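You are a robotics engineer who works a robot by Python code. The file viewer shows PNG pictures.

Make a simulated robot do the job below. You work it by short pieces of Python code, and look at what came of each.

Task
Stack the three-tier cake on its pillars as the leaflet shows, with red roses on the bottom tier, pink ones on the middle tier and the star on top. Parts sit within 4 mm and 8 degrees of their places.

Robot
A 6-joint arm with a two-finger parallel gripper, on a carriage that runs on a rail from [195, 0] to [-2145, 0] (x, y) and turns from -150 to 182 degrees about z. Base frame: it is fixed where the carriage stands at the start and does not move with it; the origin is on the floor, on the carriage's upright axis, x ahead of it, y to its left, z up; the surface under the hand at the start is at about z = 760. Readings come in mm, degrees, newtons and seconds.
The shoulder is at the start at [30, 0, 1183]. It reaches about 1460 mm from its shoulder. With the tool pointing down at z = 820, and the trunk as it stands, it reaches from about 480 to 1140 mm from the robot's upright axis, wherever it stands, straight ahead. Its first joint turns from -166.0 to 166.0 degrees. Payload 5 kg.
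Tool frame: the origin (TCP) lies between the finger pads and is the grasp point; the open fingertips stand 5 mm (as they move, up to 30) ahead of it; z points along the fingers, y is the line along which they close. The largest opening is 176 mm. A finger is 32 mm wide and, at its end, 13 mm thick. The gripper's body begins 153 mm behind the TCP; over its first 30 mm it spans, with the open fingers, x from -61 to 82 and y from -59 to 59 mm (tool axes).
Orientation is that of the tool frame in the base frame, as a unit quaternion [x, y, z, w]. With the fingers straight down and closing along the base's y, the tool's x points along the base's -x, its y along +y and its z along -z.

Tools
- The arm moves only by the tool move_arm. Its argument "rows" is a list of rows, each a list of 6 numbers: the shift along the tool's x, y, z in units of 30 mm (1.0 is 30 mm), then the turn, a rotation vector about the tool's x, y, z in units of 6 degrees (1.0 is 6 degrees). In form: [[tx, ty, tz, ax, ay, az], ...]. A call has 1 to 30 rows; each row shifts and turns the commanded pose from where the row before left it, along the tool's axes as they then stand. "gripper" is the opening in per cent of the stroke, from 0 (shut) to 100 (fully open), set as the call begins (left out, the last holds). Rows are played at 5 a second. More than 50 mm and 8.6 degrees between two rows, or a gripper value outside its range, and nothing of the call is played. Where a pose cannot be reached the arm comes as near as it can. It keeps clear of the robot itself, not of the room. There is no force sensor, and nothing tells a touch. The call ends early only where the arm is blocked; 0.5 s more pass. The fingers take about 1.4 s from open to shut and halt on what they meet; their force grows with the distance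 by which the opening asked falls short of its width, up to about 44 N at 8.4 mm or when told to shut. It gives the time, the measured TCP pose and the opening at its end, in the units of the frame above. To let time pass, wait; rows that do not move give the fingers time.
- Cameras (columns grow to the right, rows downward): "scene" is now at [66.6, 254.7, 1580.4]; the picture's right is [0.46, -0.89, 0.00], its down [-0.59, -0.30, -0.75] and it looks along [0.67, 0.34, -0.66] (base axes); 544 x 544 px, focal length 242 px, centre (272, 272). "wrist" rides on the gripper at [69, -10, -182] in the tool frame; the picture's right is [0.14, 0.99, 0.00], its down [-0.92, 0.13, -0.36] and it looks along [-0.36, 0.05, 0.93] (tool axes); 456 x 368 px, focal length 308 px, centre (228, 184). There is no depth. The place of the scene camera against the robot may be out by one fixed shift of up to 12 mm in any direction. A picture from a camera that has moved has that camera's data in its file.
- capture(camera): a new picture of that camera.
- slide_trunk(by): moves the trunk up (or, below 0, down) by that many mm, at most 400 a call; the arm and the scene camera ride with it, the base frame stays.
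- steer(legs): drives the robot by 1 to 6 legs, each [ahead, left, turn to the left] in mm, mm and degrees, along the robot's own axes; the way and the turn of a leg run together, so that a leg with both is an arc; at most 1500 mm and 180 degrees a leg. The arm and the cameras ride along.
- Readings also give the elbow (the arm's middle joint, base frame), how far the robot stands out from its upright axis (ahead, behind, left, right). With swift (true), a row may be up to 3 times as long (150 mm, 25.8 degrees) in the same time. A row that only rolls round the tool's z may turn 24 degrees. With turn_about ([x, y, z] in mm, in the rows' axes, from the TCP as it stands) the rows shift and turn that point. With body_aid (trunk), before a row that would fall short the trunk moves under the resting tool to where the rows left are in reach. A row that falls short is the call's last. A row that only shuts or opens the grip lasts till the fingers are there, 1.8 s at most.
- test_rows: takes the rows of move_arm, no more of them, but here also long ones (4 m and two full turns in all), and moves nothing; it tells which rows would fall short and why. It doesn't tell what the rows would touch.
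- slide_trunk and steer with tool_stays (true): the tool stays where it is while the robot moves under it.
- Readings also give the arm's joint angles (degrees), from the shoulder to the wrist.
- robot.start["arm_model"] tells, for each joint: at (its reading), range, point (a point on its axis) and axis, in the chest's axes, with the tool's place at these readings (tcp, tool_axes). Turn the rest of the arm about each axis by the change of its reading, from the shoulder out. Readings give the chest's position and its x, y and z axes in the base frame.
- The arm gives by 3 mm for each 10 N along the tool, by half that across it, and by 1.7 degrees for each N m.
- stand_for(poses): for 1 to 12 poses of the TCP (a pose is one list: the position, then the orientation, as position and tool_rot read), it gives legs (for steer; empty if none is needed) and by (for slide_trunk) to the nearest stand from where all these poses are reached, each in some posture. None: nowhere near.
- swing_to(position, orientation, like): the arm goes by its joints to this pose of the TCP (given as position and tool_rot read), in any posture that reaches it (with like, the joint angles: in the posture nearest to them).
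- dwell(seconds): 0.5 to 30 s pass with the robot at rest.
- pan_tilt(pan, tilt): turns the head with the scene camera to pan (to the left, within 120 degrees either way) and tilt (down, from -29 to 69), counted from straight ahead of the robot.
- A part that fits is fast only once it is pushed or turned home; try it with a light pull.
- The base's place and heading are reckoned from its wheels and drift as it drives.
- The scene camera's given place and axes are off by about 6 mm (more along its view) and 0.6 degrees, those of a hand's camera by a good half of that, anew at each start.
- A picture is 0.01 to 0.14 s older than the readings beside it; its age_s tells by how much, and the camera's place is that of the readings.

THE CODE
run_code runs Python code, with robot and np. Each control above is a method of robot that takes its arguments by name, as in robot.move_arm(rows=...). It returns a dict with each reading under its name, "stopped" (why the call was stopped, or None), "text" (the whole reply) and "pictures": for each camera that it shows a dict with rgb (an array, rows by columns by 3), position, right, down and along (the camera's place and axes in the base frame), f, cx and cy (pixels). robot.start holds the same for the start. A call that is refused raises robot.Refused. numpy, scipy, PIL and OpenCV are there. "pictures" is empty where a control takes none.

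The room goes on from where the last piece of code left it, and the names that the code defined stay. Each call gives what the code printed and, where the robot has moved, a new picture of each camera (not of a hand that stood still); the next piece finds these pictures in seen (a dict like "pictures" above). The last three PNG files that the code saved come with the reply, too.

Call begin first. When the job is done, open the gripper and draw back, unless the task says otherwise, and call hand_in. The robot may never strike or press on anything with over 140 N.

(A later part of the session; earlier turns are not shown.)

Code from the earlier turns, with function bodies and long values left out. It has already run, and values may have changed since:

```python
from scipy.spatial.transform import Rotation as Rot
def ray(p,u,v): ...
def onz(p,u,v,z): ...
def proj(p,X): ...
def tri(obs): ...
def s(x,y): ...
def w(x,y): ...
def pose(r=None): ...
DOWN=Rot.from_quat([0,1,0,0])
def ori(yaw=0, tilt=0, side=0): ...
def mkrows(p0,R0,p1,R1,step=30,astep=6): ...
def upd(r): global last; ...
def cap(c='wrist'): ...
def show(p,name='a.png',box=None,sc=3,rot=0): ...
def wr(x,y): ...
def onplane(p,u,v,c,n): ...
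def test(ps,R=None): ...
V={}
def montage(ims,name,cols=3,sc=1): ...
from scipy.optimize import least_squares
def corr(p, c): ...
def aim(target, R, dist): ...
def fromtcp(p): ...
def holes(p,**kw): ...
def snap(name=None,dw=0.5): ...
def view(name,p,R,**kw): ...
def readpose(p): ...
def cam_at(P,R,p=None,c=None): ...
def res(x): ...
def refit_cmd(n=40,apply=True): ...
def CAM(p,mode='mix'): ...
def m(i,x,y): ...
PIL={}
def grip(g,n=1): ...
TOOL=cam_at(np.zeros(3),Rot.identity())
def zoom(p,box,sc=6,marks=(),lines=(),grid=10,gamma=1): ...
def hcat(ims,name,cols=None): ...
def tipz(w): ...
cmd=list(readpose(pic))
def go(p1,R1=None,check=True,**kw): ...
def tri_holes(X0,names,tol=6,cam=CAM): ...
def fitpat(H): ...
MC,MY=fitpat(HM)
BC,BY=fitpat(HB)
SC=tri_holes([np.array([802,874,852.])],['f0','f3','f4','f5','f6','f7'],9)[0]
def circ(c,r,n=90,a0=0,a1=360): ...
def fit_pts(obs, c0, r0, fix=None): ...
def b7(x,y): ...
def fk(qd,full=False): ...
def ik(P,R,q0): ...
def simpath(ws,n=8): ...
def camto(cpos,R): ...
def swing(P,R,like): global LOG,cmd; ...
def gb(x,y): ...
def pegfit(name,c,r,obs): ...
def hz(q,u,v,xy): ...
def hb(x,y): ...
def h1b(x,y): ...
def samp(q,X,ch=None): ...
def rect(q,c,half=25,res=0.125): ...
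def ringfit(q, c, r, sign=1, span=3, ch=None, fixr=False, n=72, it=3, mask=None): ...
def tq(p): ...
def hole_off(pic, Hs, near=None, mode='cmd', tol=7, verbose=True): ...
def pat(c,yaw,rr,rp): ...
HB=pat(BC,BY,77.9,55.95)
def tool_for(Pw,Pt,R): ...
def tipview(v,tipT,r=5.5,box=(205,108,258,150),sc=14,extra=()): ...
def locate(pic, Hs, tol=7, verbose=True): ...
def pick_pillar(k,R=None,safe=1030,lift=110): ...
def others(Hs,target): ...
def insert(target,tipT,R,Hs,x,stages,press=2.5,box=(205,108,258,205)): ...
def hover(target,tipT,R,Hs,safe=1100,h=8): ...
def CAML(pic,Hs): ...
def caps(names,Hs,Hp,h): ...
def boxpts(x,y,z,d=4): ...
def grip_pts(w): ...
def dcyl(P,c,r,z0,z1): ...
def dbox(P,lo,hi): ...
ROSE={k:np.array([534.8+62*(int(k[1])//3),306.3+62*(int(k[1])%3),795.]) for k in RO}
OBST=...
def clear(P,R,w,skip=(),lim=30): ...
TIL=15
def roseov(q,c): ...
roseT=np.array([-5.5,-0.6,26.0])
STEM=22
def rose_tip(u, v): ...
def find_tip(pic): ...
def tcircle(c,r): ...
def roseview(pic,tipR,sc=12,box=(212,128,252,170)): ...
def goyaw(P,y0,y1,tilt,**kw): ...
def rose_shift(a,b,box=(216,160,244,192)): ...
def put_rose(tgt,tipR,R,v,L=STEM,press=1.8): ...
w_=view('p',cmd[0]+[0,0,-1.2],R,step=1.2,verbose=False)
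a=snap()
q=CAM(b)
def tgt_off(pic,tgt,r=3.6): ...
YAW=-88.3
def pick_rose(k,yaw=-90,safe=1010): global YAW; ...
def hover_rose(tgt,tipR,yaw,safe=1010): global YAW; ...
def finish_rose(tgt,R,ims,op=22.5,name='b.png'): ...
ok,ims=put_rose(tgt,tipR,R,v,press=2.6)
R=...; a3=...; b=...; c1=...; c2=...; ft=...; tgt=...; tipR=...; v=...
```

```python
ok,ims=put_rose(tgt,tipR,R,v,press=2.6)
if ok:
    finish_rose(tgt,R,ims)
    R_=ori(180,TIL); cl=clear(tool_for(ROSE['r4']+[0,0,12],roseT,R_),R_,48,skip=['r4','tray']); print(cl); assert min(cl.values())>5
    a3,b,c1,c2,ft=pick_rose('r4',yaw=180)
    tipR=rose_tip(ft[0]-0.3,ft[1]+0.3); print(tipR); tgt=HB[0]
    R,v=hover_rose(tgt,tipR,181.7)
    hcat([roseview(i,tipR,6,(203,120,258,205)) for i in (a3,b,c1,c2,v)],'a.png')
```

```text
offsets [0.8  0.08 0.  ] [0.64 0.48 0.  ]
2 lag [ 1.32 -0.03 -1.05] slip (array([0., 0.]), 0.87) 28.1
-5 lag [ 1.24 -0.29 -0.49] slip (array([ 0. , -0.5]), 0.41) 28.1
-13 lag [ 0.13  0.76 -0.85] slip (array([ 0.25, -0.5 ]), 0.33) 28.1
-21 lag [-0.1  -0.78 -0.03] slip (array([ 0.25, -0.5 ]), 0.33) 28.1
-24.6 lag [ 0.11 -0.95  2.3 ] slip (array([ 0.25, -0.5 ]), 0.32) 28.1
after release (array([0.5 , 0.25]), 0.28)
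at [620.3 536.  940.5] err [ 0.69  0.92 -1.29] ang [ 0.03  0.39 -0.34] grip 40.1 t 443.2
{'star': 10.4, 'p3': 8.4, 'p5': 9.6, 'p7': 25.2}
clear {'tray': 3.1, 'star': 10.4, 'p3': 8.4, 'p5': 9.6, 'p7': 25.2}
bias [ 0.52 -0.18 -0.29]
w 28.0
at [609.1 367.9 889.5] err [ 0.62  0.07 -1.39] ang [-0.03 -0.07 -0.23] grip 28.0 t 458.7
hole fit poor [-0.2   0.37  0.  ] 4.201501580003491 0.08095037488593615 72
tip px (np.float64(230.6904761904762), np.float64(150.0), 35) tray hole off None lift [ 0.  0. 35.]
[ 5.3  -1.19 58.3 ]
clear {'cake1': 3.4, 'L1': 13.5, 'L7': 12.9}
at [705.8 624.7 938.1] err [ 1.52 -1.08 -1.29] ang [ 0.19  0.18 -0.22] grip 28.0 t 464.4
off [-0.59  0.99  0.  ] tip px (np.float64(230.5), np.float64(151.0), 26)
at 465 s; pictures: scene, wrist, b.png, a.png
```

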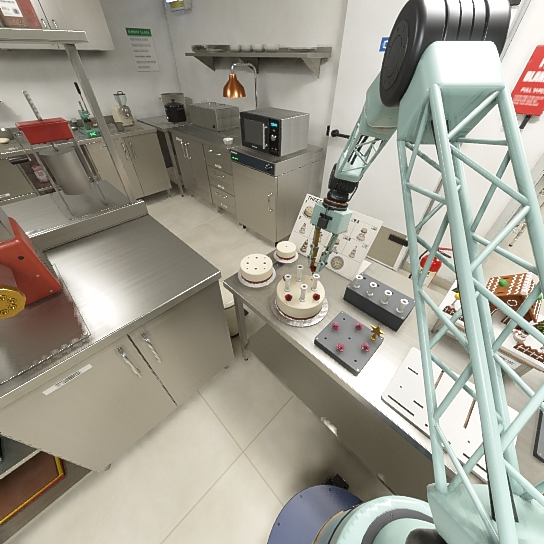

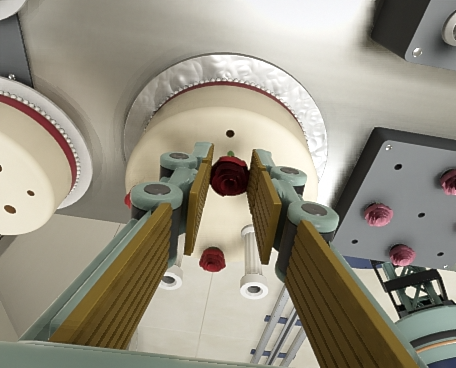

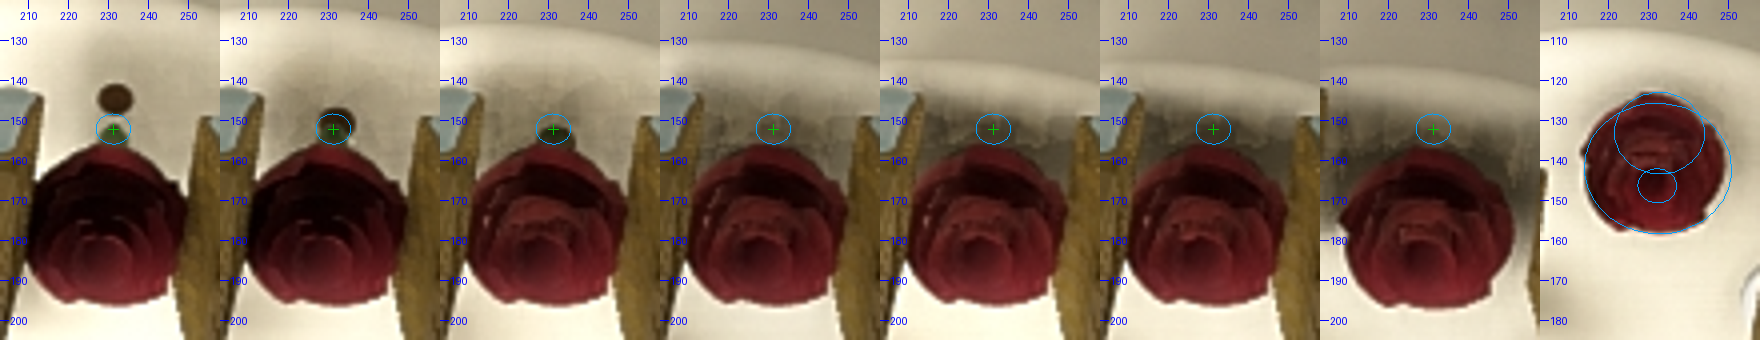

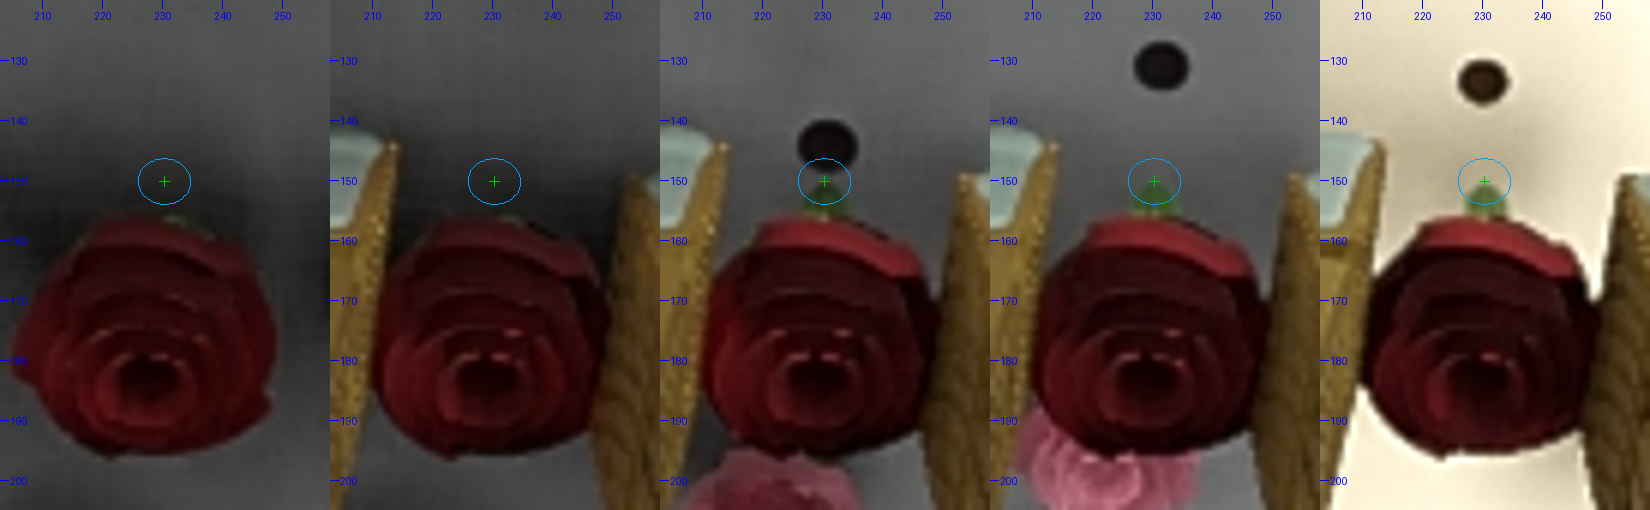

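```python
tipR=rose_tip(230.3,151.6); print(tipR)
ok,ims=put_rose(tgt,tipR,R,v,press=2.6)
if ok:
    finish_rose(tgt,R,ims)
    go([cmd[0][0],cmd[0][1],1010],verbose=False)
    go([620,620,1020],ori(90,0),grip=100); YAW=90
    a=snap('k3')
    q=CAM(a); zoom(q,(110,20,350,260),5,grid=0,lines=[proj(q,circ(X+[0,0,h],13)) for X in HB[1::2] for h in (75,)]+[proj(q,circ(X+[0,0,17],15.5)) for X in HB[::2]]).save('a.png')
```

```text
[ 4.14 -1.1  58.62]
offsets [-0.59  0.99  0.  ] [-0.01  0.59  0.  ]
2 lag [ 1.46  0.34 -0.51] slip (array([0., 0.]), 0.9) 28.0
-5 lag [ 1.24 -0.59 -0.36] slip (array([ 0.  , -0.25]), 0.72) 28.0
-13 lag [ 1.13 -0.75  0.4 ] slip (array([ 0.  , -0.25]), 0.69) 28.0
-21 lag [1.1  0.18 0.6 ] slip (array([ 0.  , -0.25]), 0.68) 28.0
-24.6 lag [1.67 1.07 2.13] slip (array([ 0.  , -0.25]), 0.69) 28.0
after release (array([-0.5 , -0.25]), 0.65)
at [707.1 626.7 943.2] err [1.92 0.01 1.41] ang [ 0.42 -0.05 -0.25] grip 39.7 t 477.7
at [ 621.   619.5 1019.7] err [ 1.  -0.5 -0.3] ang [ 0.24 -0.24 -0.49] grip 176.2 t 482.5
at 483 s; pictures: scene, wrist, b.png, a.png
```

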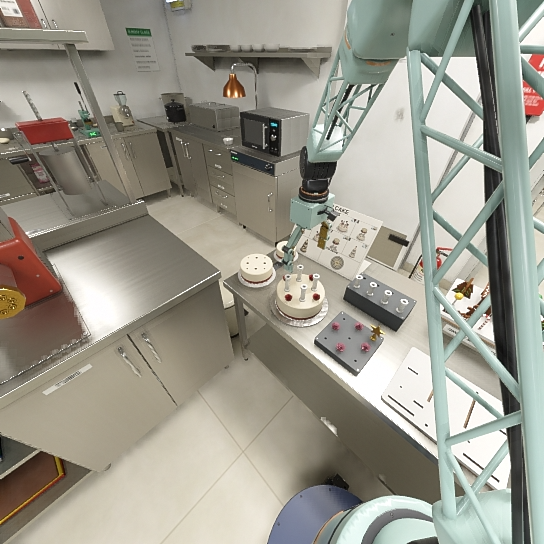

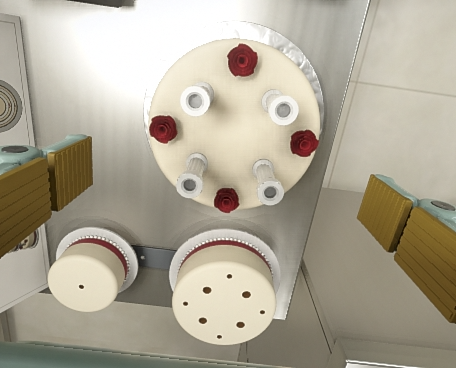

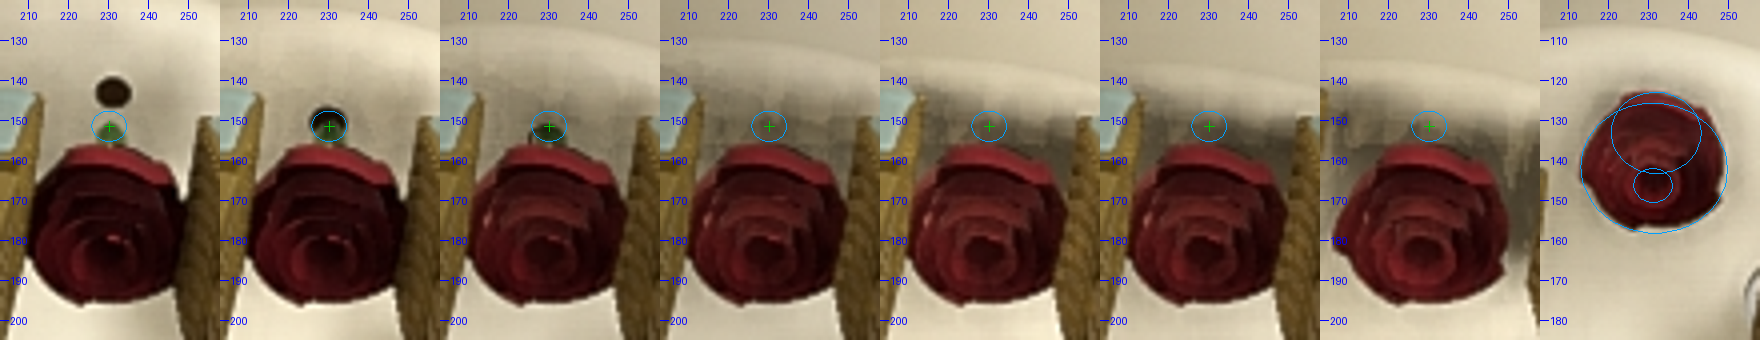

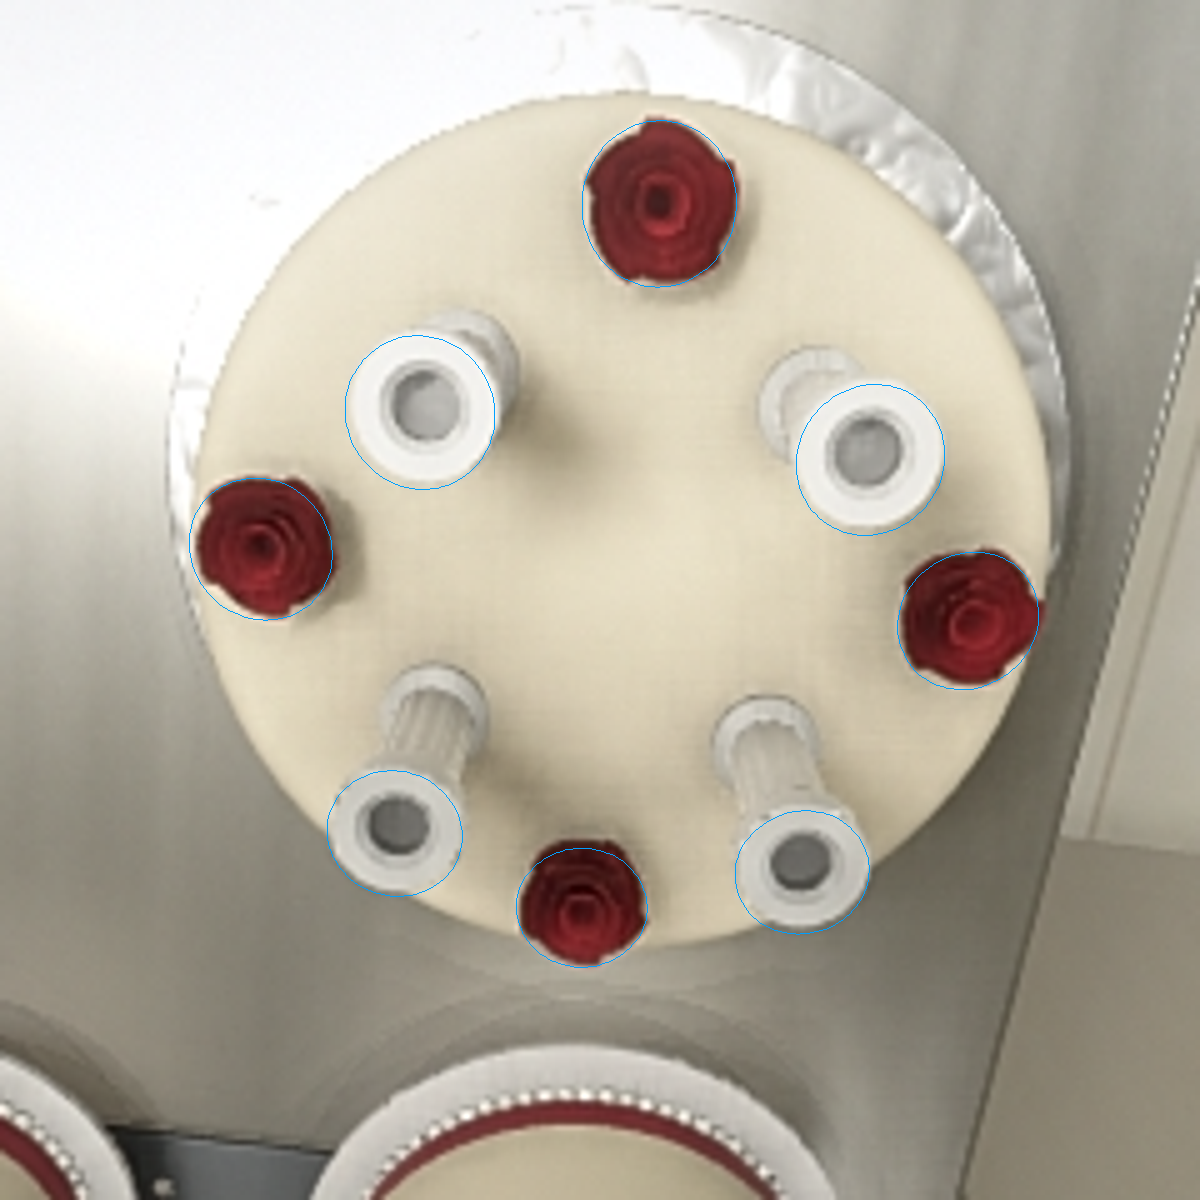

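```python
refit_cmd(n=30)
def capfit(pic,Hp,h,mode='cmd'):
    q=CAM(pic,mode); out=[]
    for X in Hp:
        c,r,e,n=ringfit(q,X+[0,0,h],13,span=2.5,fixr=False); c2,r2,e2,n2=ringfit(q,X+[0,0,h],7.9,sign=-1,span=1.8)
        print('  outer',c[:2]-X[:2],round(r,2),round(e,2),n,' socket',c2[:2]-X[:2],round(r2,2),round(e2,2),n2); out.append(c)
    return q
go([BC[0],BC[1],1010],ori(2),verbose=False); YAW=2
a=view('k4',[BC[0],BC[1],985],ori(2)); q=capfit(a,HB[1::2],75); print(readpose(a)[0]-a['cp'])
b=view('k5',[BC[0],BC[1],970],ori(2),step=8); q=capfit(b,HB[1::2],75); print(readpose(b)[0]-b['cp'])
zoom(q,(110,40,350,280),5,grid=0,lines=[proj(q,circ(X+[0,0,75],r)) for X in HB[1::2] for r in (13,7.9)]).save('a.png')
```

```text
G [ 0.54 -0.29 -0.24  0.12  0.13 -0.14] res [0.55 0.6  0.88 0.18 0.19 0.09]
at [617.3 625.3 986.1] err [0.89 0.94 1.1 ] ang [-0.46 -0.12  0.06] grip 176.2 t 486.7
  outer [-0.02 -1.56] 13.08 0.12 59  socket [ 0.67 -1.4 ] 7.25 0.33 56
  outer [-0.1  -2.16] 12.58 0.22 71  socket [ 0.15 -0.68] 7.08 0.41 71
  outer [-0.15 -1.62] 12.56 0.19 72  socket [-0.43 -0.33] 6.74 0.26 72
  outer [-1.55 -1.78] 12.53 0.13 34  socket [-0.12 -1.26] 6.75 0.48 66
[0.38 1.36 0.45]
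at [616.2 626.3 970.3] err [-0.21  1.94  0.3 ] ang [-0.34 -0.12  0.18] grip 176.2 t 488.0
  outer [ 0.53 -1.07] 13.0 0.1 66  socket [-0.55 -1.47] 6.07 0.12 72
  outer [ 0.8 -1.7] 12.55 0.24 65  socket [-0.1  -0.55] 7.09 0.35 72
  outer [ 0.49 -1.23] 12.55 0.2 71  socket [-0.23 -0.05] 6.67 0.28 72
  outer [-0.68 -1.28] 12.75 0.12 42  socket [ 0.16 -1.17] 7.35 0.27 71
[-0.14  1.03 -0.44]
at 488 s; pictures: scene, wrist, a.png
```

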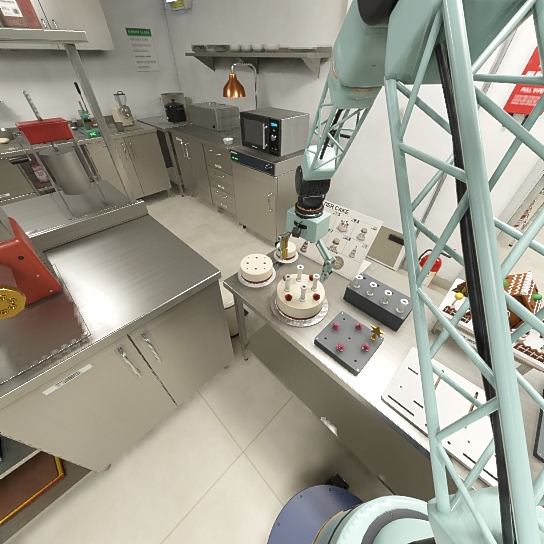

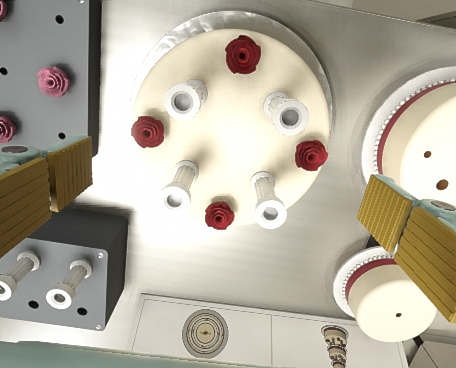

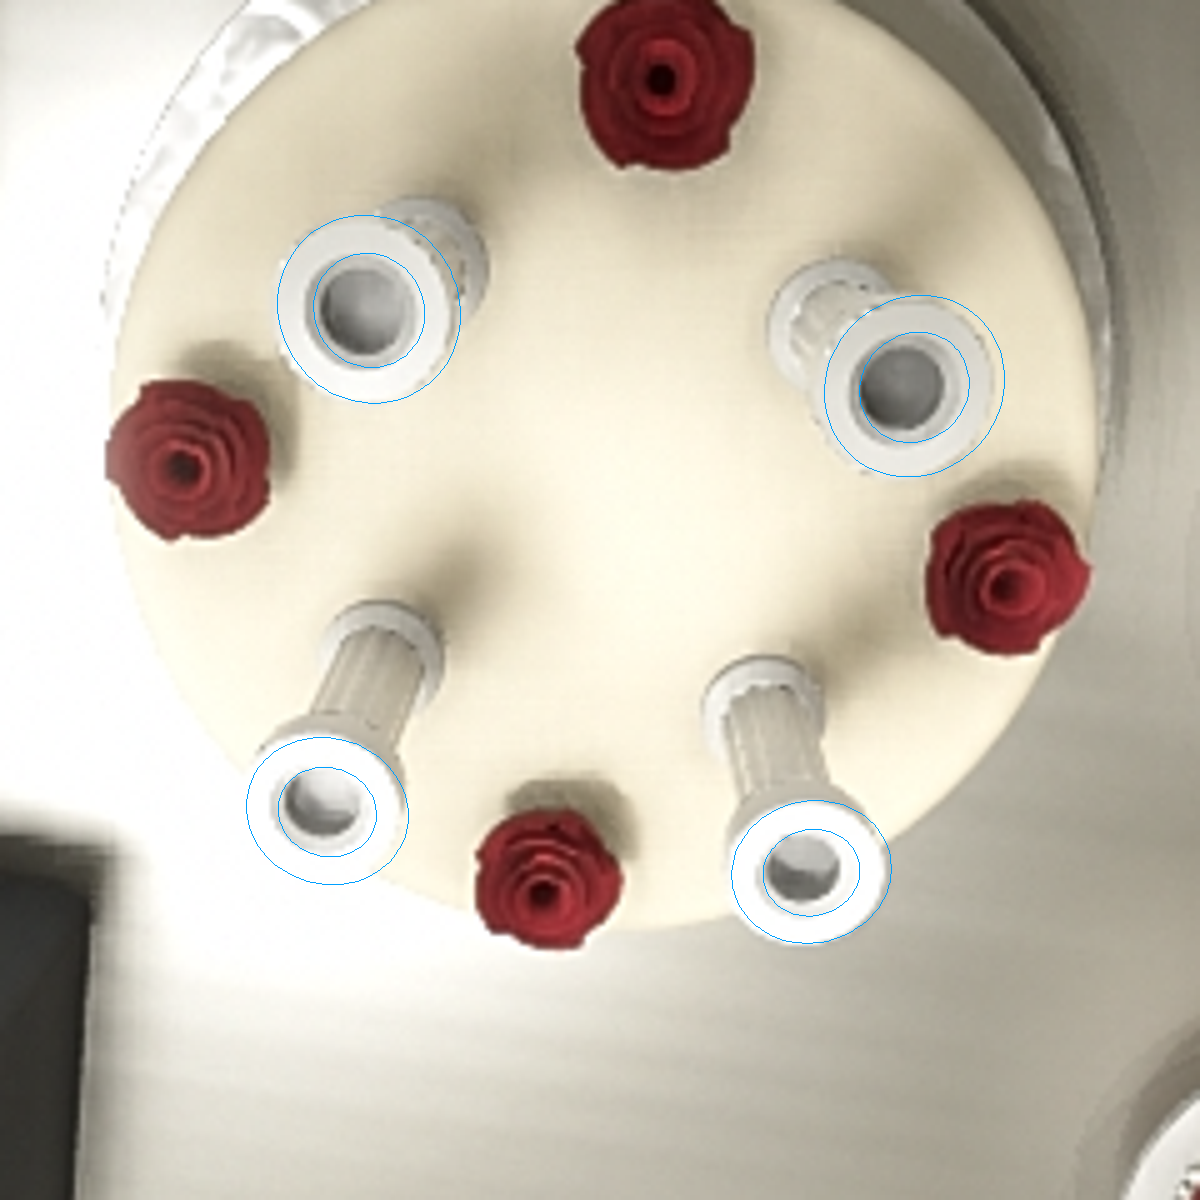

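```python
capoff=np.array([0.1,-1.5,0])
HM=pat(MC,MY,55.0,39.0)
R=ori(0); YAW=0
go([BC[0],BC[1],1000],R,verbose=False); go([MC[0],MC[1],1000],R,verbose=False)
print(clear(np.array([MC[0],MC[1],830]),R,176,skip=['mid']))
a=view('p',[MC[0],MC[1],900],R); x=locate(a,HM)
ctrT=np.array([0.4,-0.6,0])
P=tool_for([MC[0],MC[1],830],ctrT,R)
b=view('p',P-x[:3]+[0,0,25],R,step=12); x=locate(b,HM)
c_=view('p',P-x[:3],R,step=6); x2=locate(c_,HM)
```

```text
{}
at [596.1 872.1 899.4] err [ 0.21 -0.34 -0.6 ] ang [-0.23  0.    0.  ] grip 176.2 t 492.6
  true-cmd [ 0.55  1.67 -0.97  0.08] n 8 res 0.14
at [596.  871.1 854.9] err [ 0.26 -0.27 -1.07] ang [-0.23  0.    0.  ] grip 176.2 t 494.4
  true-cmd [ 0.96  1.46 -0.89  0.08] n 8 res 0.2
at [595.  870.6 830.1] err [-0.34 -0.98 -0.79] ang [-0.11  0.    0.  ] grip 176.2 t 496.4
  true-cmd [ 1.19  1.2  -0.5   0.07] n 8 res 0.22
at 497 s; pictures: scene, wrist
```

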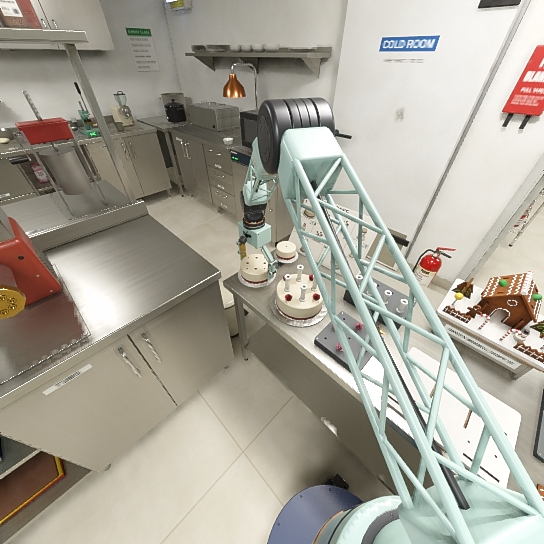

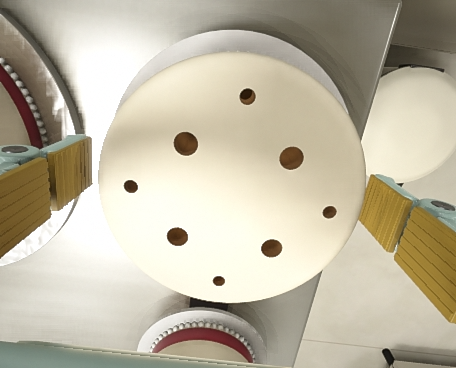

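```python
LOCM=pat([0,0,0],0,55.0,39.0)
def inhand(pic,guess,verbose=True):
    # pose of the middle tier's top in the tool frame
    t=tq(pic); H=holes(t,maxA=1200); g=np.array(guess,float)
    def W(x): return (Rot.from_rotvec(x[3:],degrees=True)*DOWN.inv()).apply(LOCM)+x[:3]
    pr=proj(t,W(g)); d=np.linalg.norm(H[None,:,:2]-pr[:,None],axis=2); j=d.argmin(1); ok=d.min(1)<12
    s_=least_squares(lambda x:(proj(t,W(x))-H[j,:2])[ok].ravel(),g)
    if verbose: print('in hand',s_.x,'n',ok.sum(),'res',np.abs(s_.fun).max().round(2))
    return s_.x
h0=inhand(c_,[0,0,-28,0,0,0])
print('w',grip(81.8,4)); a=snap(); h1=inhand(a,h0)
b=view('p',cmd[0]+[0,0,6],R,step=1.5); h2=inhand(b,h1)
b=view('p',cmd[0]+[0,0,10],R,step=3); h3=inhand(b,h2)
upd(robot.dwell(seconds=2)); b=snap(); h3=inhand(b,h2); print(readpose(b)[0]-b['cp'])
```

```text
in hand [  0.6   -0.36 -27.61  -0.34  -0.2    0.3 ] n 8 res 0.11
w 150.1
in hand [  0.7   -0.87 -27.39  -0.25  -0.22   0.34] n 8 res 0.11
at [594.4 871.8 832.3] err [-0.94  0.22 -4.59] ang [0.   0.11 0.11] grip 150.1 t 500.2
in hand [  0.71  -0.87 -27.36  -0.26  -0.19   0.34] n 8 res 0.11
at [595.4 871.6 846.3] err [ 0.06  0.02 -0.59] ang [0.   0.11 0.11] grip 150.1 t 501.8
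in hand [  0.71  -0.87 -27.37  -0.27  -0.16   0.34] n 8 res 0.1
in hand [  0.71  -0.87 -27.37  -0.26  -0.17   0.34] n 8 res 0.1
[ 0.25  0.36 -1.48]
at 505 s; pictures: scene, wrist
```

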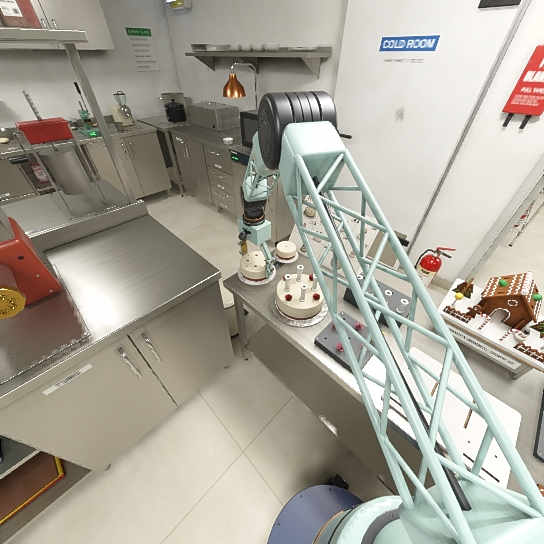

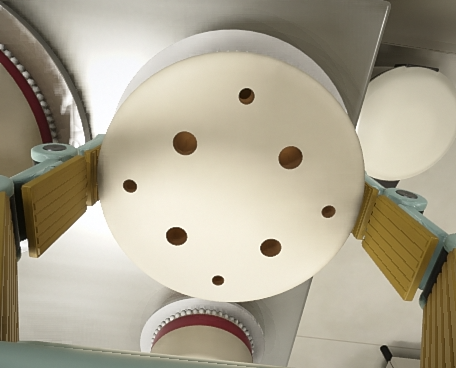

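```python
go([cmd[0][0],cmd[0][1],1010],R,step=12); a=snap(); inhand(a,h3)
R=ori(2.04); YAW=2.04
baseT=np.array([0.5,-0.57,40.6]); seat=np.array([BC[0],BC[1],926.7])+capoff
P=tool_for(seat,baseT,R); print(P)
go([P[0],P[1],1010],R,step=12); a=snap(); inhand(a,h3); print(readpose(a)[0]-a['cp'])
b=view('p',P+[0,0,22],R,step=6); h4=inhand(b,h3); print(readpose(b)[0]-b['cp'])
sc=cap('scene'); u,v=proj(sc,P); zoom(sc,(u-50,v-50,u+50,v+70),8,grid=0).save('a.png')
q=CAM(b,'cmd'); zoom(q,(0,0,456,368),3,grid=0,lines=[proj(q,circ([*(BC+capoff)[:2],772],125)),proj(q,circ([*(BC+capoff)[:2],845],100))]).save('b.png')
```

```text
at [ 595.6  871.5 1008.9] err [ 0.26 -0.08 -1.1 ] ang [0.   0.11 0.  ] grip 150.1 t 508.0
in hand [  0.71  -0.86 -27.36  -0.26  -0.2    0.34] n 8 res 0.15
[616.99 623.44 967.3 ]
at [ 618.   624.8 1010.5] err [1.01 1.36 0.5 ] ang [0.11 0.   0.37] grip 150.1 t 513.0
in hand [  0.71  -0.86 -27.33  -0.25  -0.22   0.34] n 8 res 0.12
[0.73 2.67 0.95]
at [616.6 625.4 988.8] err [-0.39  1.96 -0.5 ] ang [-0.23  0.11  0.14] grip 150.1 t 514.7
in hand [  0.71  -0.86 -27.32  -0.26  -0.22   0.34] n 8 res 0.13
[ 0.07  2.02 -0.39]
at 515 s; pictures: scene, wrist, a.png, b.png
```

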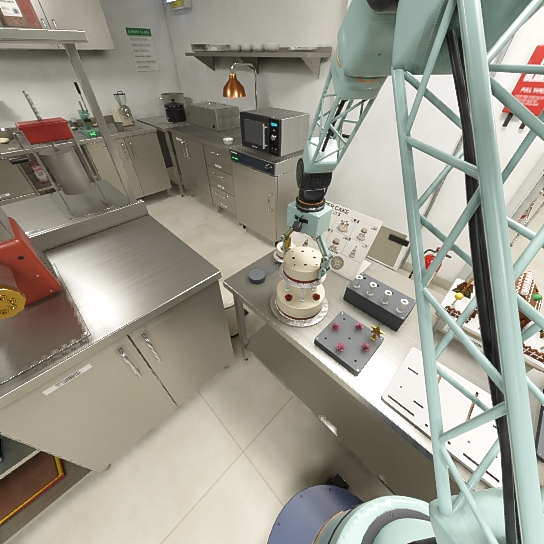

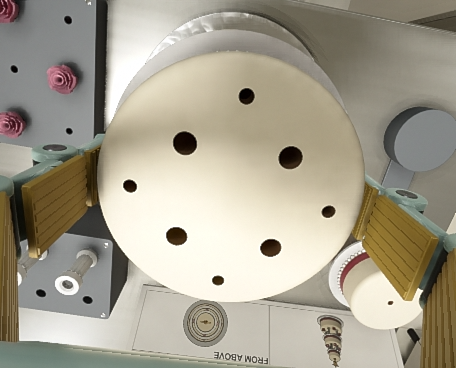

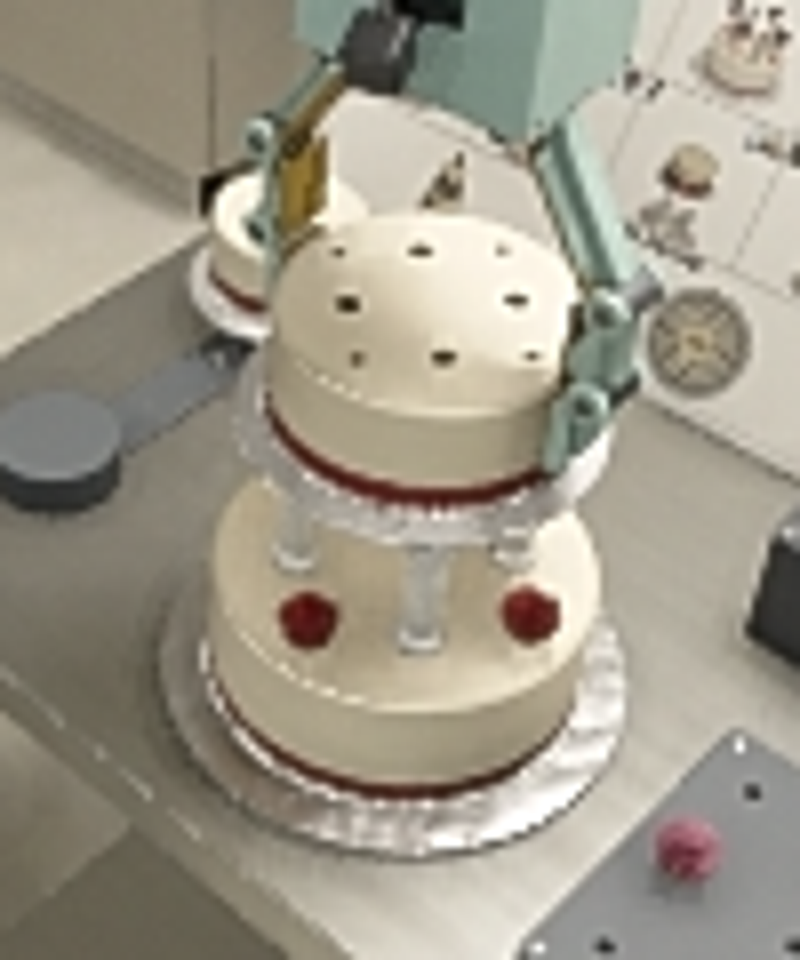

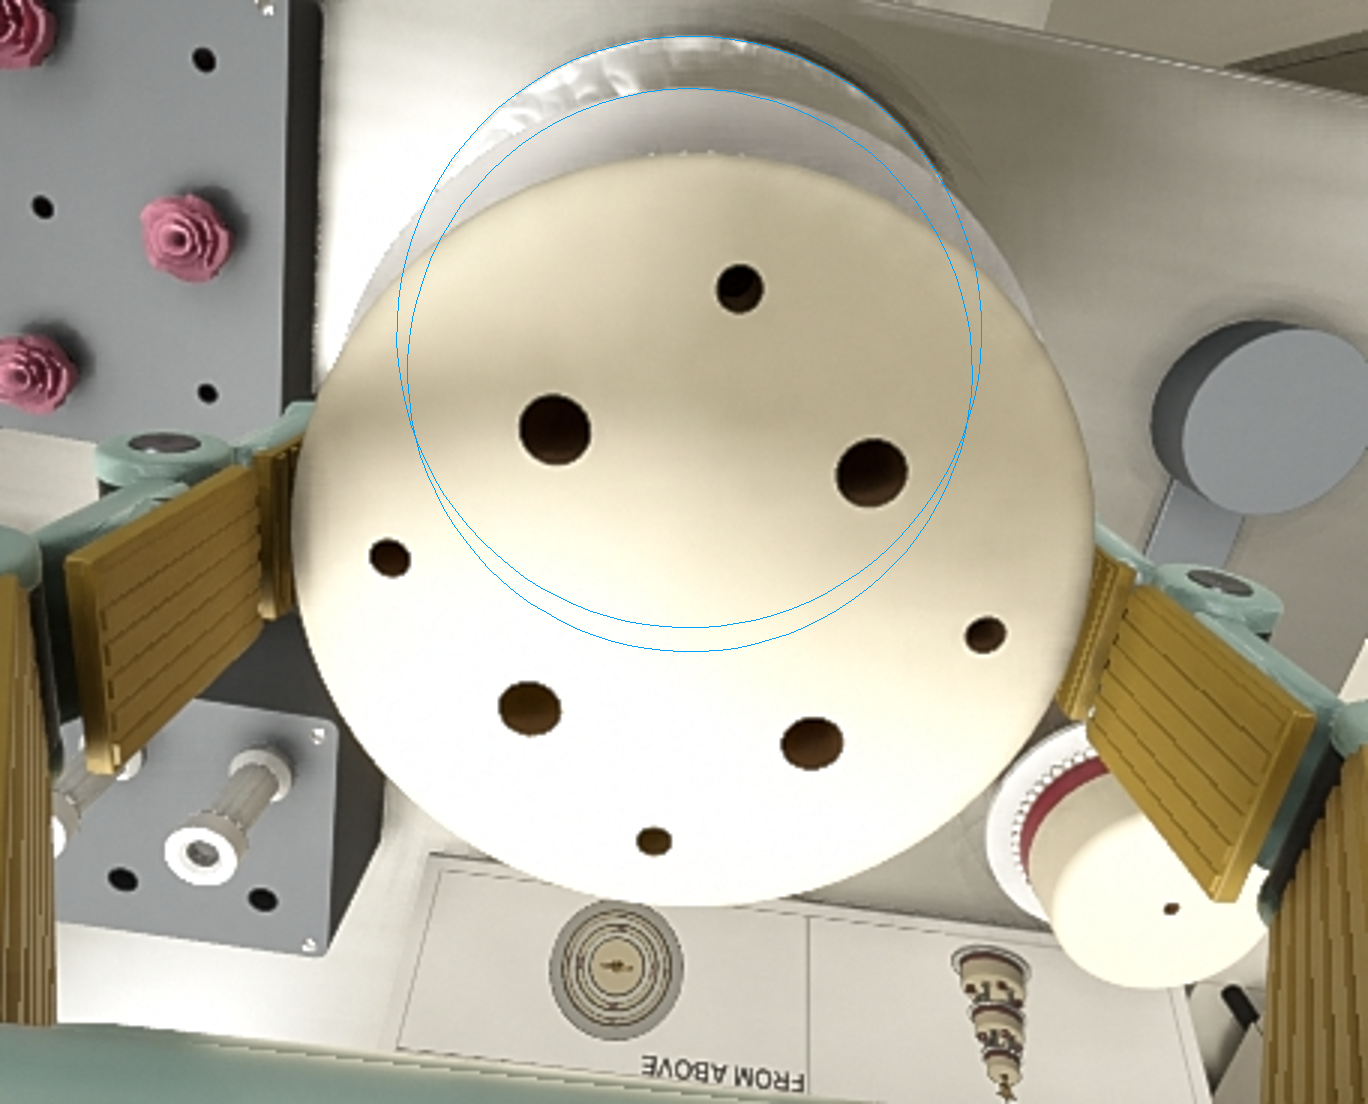

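```python
LM=[(ROSE['r2'],3.8),(ROSE['r8'],3.8),(np.r_[PIL['l3'][:2],842],6),(np.r_[PIL['l2'][:2],842],6),(SC,3.6)]
def lmpix(pic):
    q=CAM(pic,'cmd'); out=[]
    for X,r in LM:
        u,v=proj(q,X)
        if not(8<u<448 and 8<v<340): out.append(None); continue
        c,rr,e,n=ringfit(q,X,r,sign=-1,span=3.5,it=4); out.append(proj(q,c) if (e<0.25 and n>55 and abs(rr-r)<1) else None)
    return out
def lm_shift(ref,cur):
    # true-minus-cmd of cur, given the same of ref is zero
    qa=CAM(ref,'cmd'); A=lmpix(ref);B=lmpix(cur); o=[(onz(qa,*a,X[2]),b) for (X,r),a,b in zip(LM,A,B) if a is not None and b is not None]
    X=np.array([a for a,b in o]);U=np.array([b for a,b in o])
    s_=least_squares(lambda x:(proj(cam_at(cur['cp']+x[:3],Rot.from_euler('z',x[3],degrees=True)*cur['cR']),X)-U).ravel(),np.zeros(4))
    print('shift',s_.x,'n',len(o),'res',np.abs(s_.fun).max().round(2)); return s_.x
lm_shift(V['k4'],V['k5']); lm_shift(V['k4'],b); lm_shift(V['k5'],b)
c_=view('p',P+[0,0,12],R,step=3); lm_shift(V['k4'],c_); lm_shift(V['k5'],c_); print(readpose(c_)[0]-c_['cp'])
```

```text
shift [-0.63 -0.55  0.16  0.02] n 4 res 0.1
shift [0.19 1.23 0.14 0.04] n 4 res 0.26
shift [ 0.81  1.73 -0.01  0.03] n 5 res 0.27
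at [617.9 625.8 978. ] err [ 0.91  2.36 -1.3 ] ang [-0.23  0.11  0.14] grip 150.1 t 516.4
shift [ 0.21  1.34 -0.13  0.05] n 4 res 0.22
shift [ 0.82  1.84 -0.28  0.03] n 5 res 0.22
[ 0.82  2.21 -0.81]
at 517 s; pictures: scene, wrist
```

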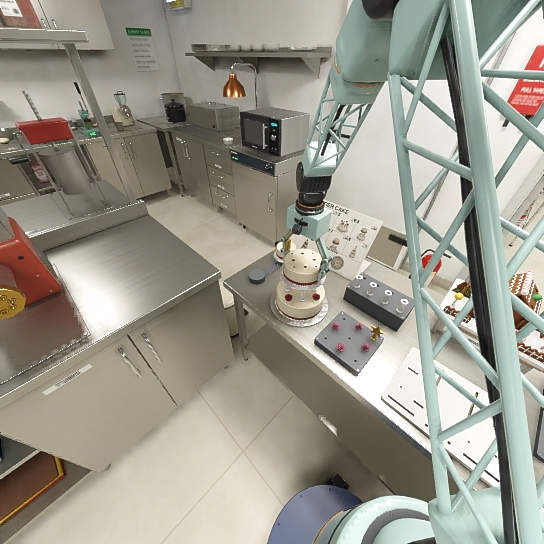

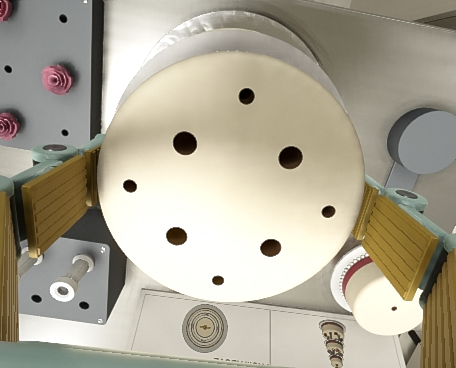

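```python
P=P-[0.5,1.5,0]
for d in (10,6,3,0.5,-2):
    c_=view('p',P+[0,0,d],R,step=1.5,verbose=False); s1=lm_shift(V['k4'],c_); rd=readpose(c_)[0]-c_['cp']; print(d,'read',rd); h=inhand(c_,h3)
    if d>0 and (s1[2]>2 or np.abs(h[3:5]-h3[3:5]).max()>0.8): print('resists'); break
```

```text
shift [0.28 1.02 0.25 0.04] n 4 res 0.25
10 read [0.17 1.02 0.49]
in hand [  0.7   -0.86 -27.32  -0.26  -0.21   0.34] n 8 res 0.13
shift [0.18 1.14 0.1  0.06] n 4 res 0.19
6 read [ 0.57  2.1  -0.01]
in hand [  0.71  -0.86 -27.33  -0.25  -0.21   0.34] n 8 res 0.12
shift [-0.12  0.87 -0.19  0.06] n 4 res 0.2
3 read [ 0.27  0.96 -1.05]
in hand [  0.71  -0.86 -27.33  -0.25  -0.21   0.34] n 8 res 0.12
shift [-0.05  1.42 -0.14  0.03] n 4 res 0.34
0.5 read [-0.04  1.35  0.26]
in hand [  0.7   -0.86 -27.32  -0.25  -0.2    0.34] n 8 res 0.12
shift [0.21 1.98 2.13 0.02] n 4 res 0.43
-2 read [-0.07  2.74  2.72]
in hand [  0.69  -0.86 -27.35  -0.24  -0.2    0.34] n 8 res 0.12
at 523 s; pictures: scene, wrist
```

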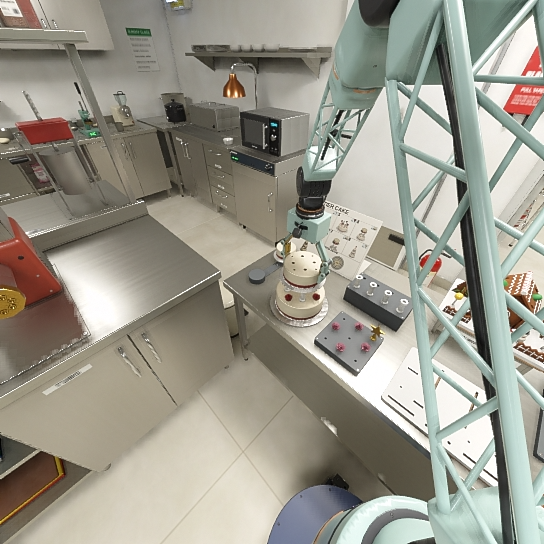

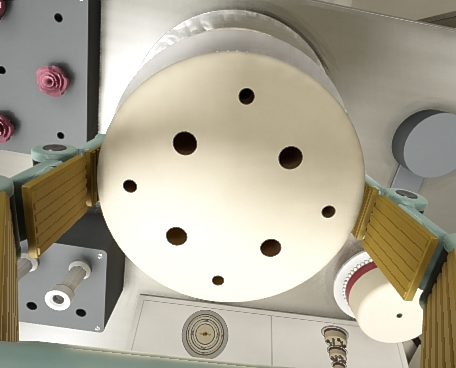

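```python
c_=view('p',P+[0,0.6,-3.5],R,step=1.5,verbose=False); lm_shift(V['k4'],c_); inhand(c_,h3)
go(P+[0,0.6,-1],R,step=1.5,verbose=False)
print(grip(100,3)); a=snap(); inhand(a,h3)
go(cmd[0]+[0,0,25],R,step=6,verbose=False); go(cmd[0]+[0,0,70],R,step=15,verbose=False)
view('m0',[605,624,1080],ori(0)); view('m1',[616,610,1070],ori(90)); view('m2',[630,624,1070],ori(170)); view('m3',[600,640,1120],ori(60,10));YAW=60
H2=tri_holes(pat([BC[0],BC[1],994.7],1.7,55,39),['m0','m1','m2','m3'],6); C2,Y2=fitpat(H2)
```

```text
shift [0.21 1.4  3.62 0.02] n 4 res 0.44
in hand [  0.69  -0.86 -27.35  -0.24  -0.19   0.34] n 8 res 0.12
176.1
in hand [  0.66  -0.86 -28.34  -0.25  -0.19   0.35] n 8 res 0.09
at [ 604.5  624.2 1078.7] err [-0.5  0.2 -1.3] ang [ 0.   -0.23  0.23] grip 176.1 t 529.8
at [ 615.4  611.6 1071. ] err [-0.6  1.6  1. ] ang [ 0.16 -0.    0.  ] grip 176.1 t 533.3
at [ 630.8  625.7 1068.8] err [ 0.8  1.7 -1.2] ang [-0.23  0.02  0.36] grip 176.1 t 536.6
at [ 600.4  639.9 1119.6] err [ 0.4 -0.1 -0.4] ang [ 0.03  0.09 -0.27] grip 176.1 t 540.7
[672.08 625.06 994.18] 4 err 0.6 dia 7.44
[643.71 651.8  994.  ] 4 err 0.5 dia 12.13
[615.16 678.47 993.97] 4 err 0.5 dia 7.41
[588.37 650.   994.  ] 4 err 0.5 dia 12.26
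[561.79 621.45 993.97] 4 err 0.5 dia 7.48
[590.21 594.68 993.97] 4 err 0.5 dia 12.21
[618.76 568.11 993.85] 4 err 0.5 dia 7.44
[645.54 596.52 993.84] 4 err 0.5 dia 12.12
centre [616.95 623.26 993.97] yaw 1.88 0.02 r rose 55.19 r pillar 39.14
at 541 s; pictures: scene, wrist
```

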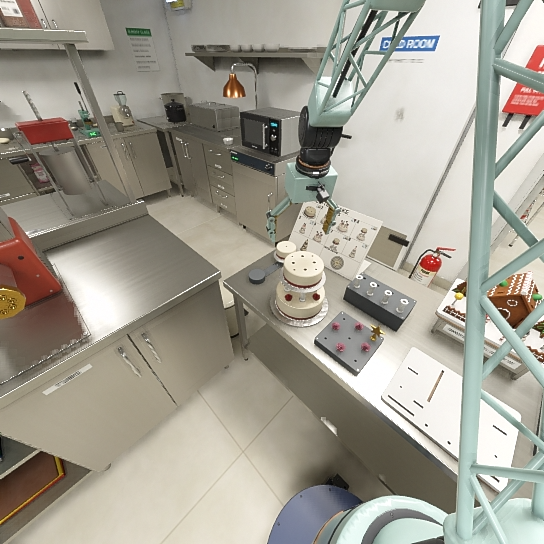

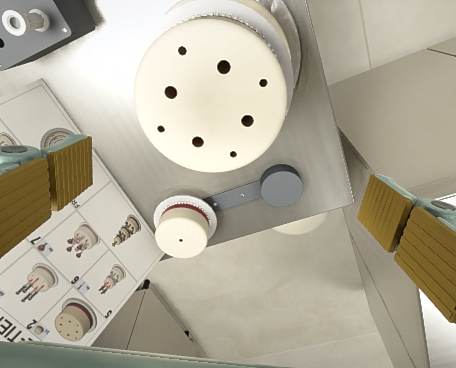

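```python
HM2=pat(C2,Y2,55.05,39.0)
del OBST['mid']
OBST['cake2']=lambda P:np.minimum(dcyl(P,C2,77,930,994),dcyl(P,C2,90,926,936))
print(clear(PIL['s3'],ori(0),49,skip=['s3']))
go([620,620,1130],ori(0),verbose=False); YAW=0; LOG=[]; snap()
a,b=pick_pillar('s3',safe=1120,lift=95)
t=tq(b)
for L in (45,50,55,60,65): print(L,proj(t,[0.6+5.5,0.5,55+L]))
hcat([tipview(i,np.array([0.6,0.5,115]),box=(205,108,258,205),sc=10) for i in (a,b)],'a.png')
sc=cap('scene'); u,v=proj(sc,cmd[0]); zoom(sc,(u-30,v-25,u+30,v+55),10,marks=[proj(sc,cmd[0]-[0,0,z]) for z in (0,55,100,115)]).save('b.png')
```

```text
{'rack': 25.6, 's2': 8.6}
socket [-0.98 -1.9   0.  ] 8.04 0.1 72 outer [-0.93 -1.91  0.  ] 0.19 72
grip 25.1
at [804.5 473.7 992.3] err [-0.32  0.78  0.3 ] ang [0.11 0.   0.23] grip 25.1 t 554.5
45 [232.07 138.03]
50 [232.01 136.85]
55 [231.96 135.71]
60 [231.9 134.6]
65 [231.85 133.53]
at 555 s; pictures: scene, wrist, a.png, b.png
```

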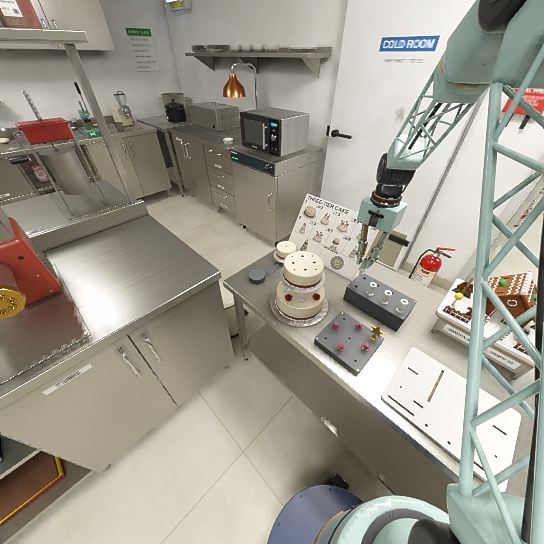

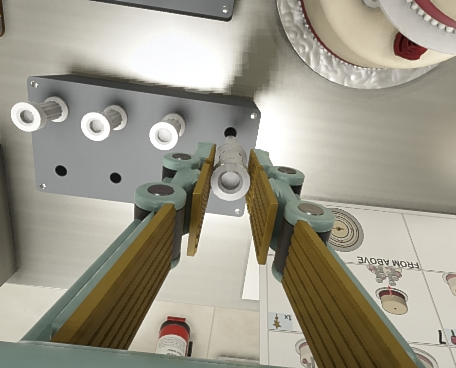

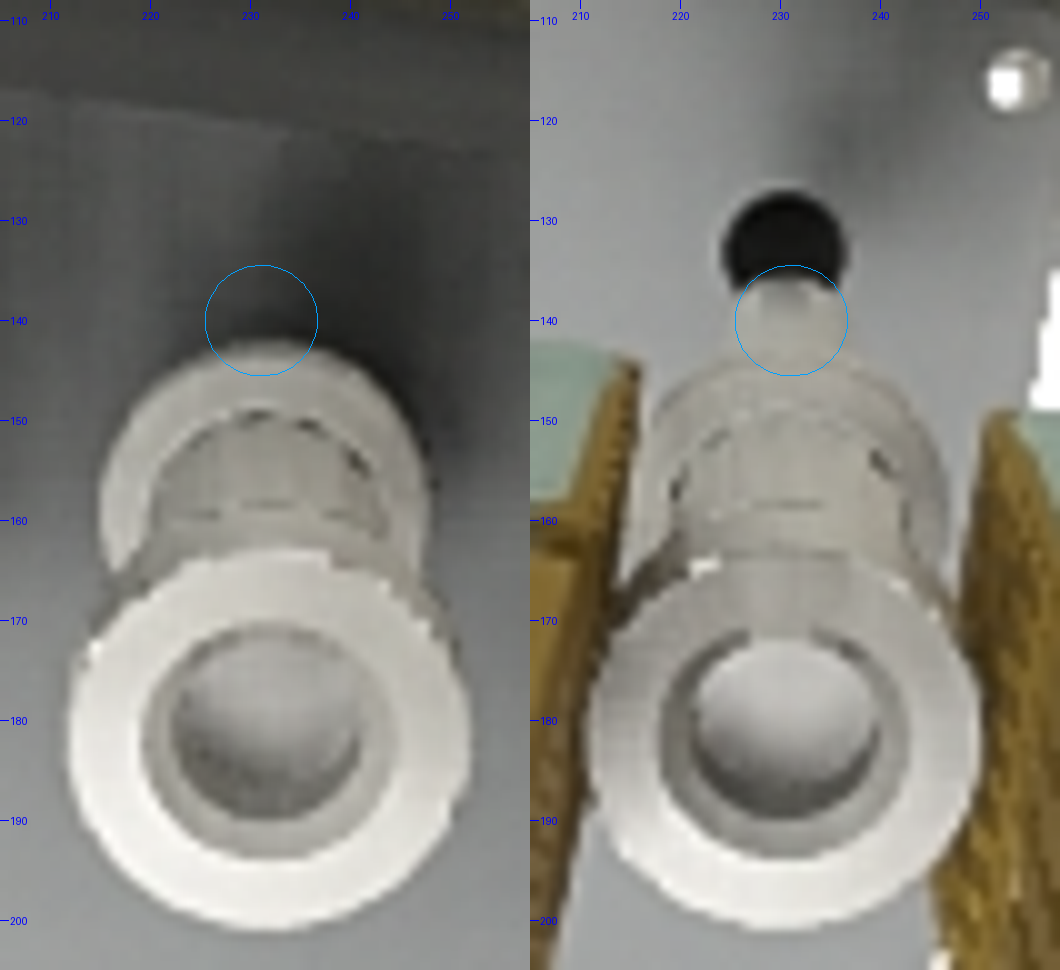

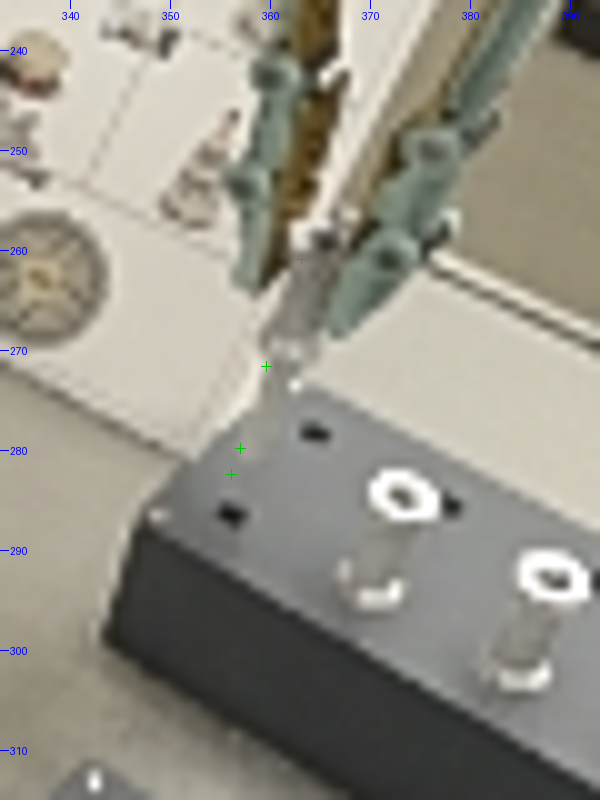

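```python
def tip_from(u,vtop,z): 
    return onz(TOOL,u,vtop-0.3,z)-5.5*np.array([0.99,-0.13,0])+[0,-0.7,0]*np.array(1.)
print(tip_from(231.2,128,150),tip_from(230.3,135.6,115))
tS=np.array([-0.25,-0.2,115]); R=ori(0)
v,v2,x=hover(HM2[1],tS,R,HM2,safe=1190)
hcat([tipview(i,tS,box=(205,115,258,205),sc=9) for i in (b,v,v2)],'a.png')
```

```text
[  0.62   0.1  150.  ] [ -0.23  -0.94 115.  ]
  true-cmd [ 0.17  1.78 -0.69  0.14] n 6 res 0.09
at [ 642.5  652.7 1118.2] err [-0.69  2.55  1.23] ang [0.   0.   0.23] grip 25.1 t 561.8
  true-cmd [0.34 1.53 0.38 0.17] n 6 res 0.07
at 562 s; pictures: scene, wrist, a.png
```

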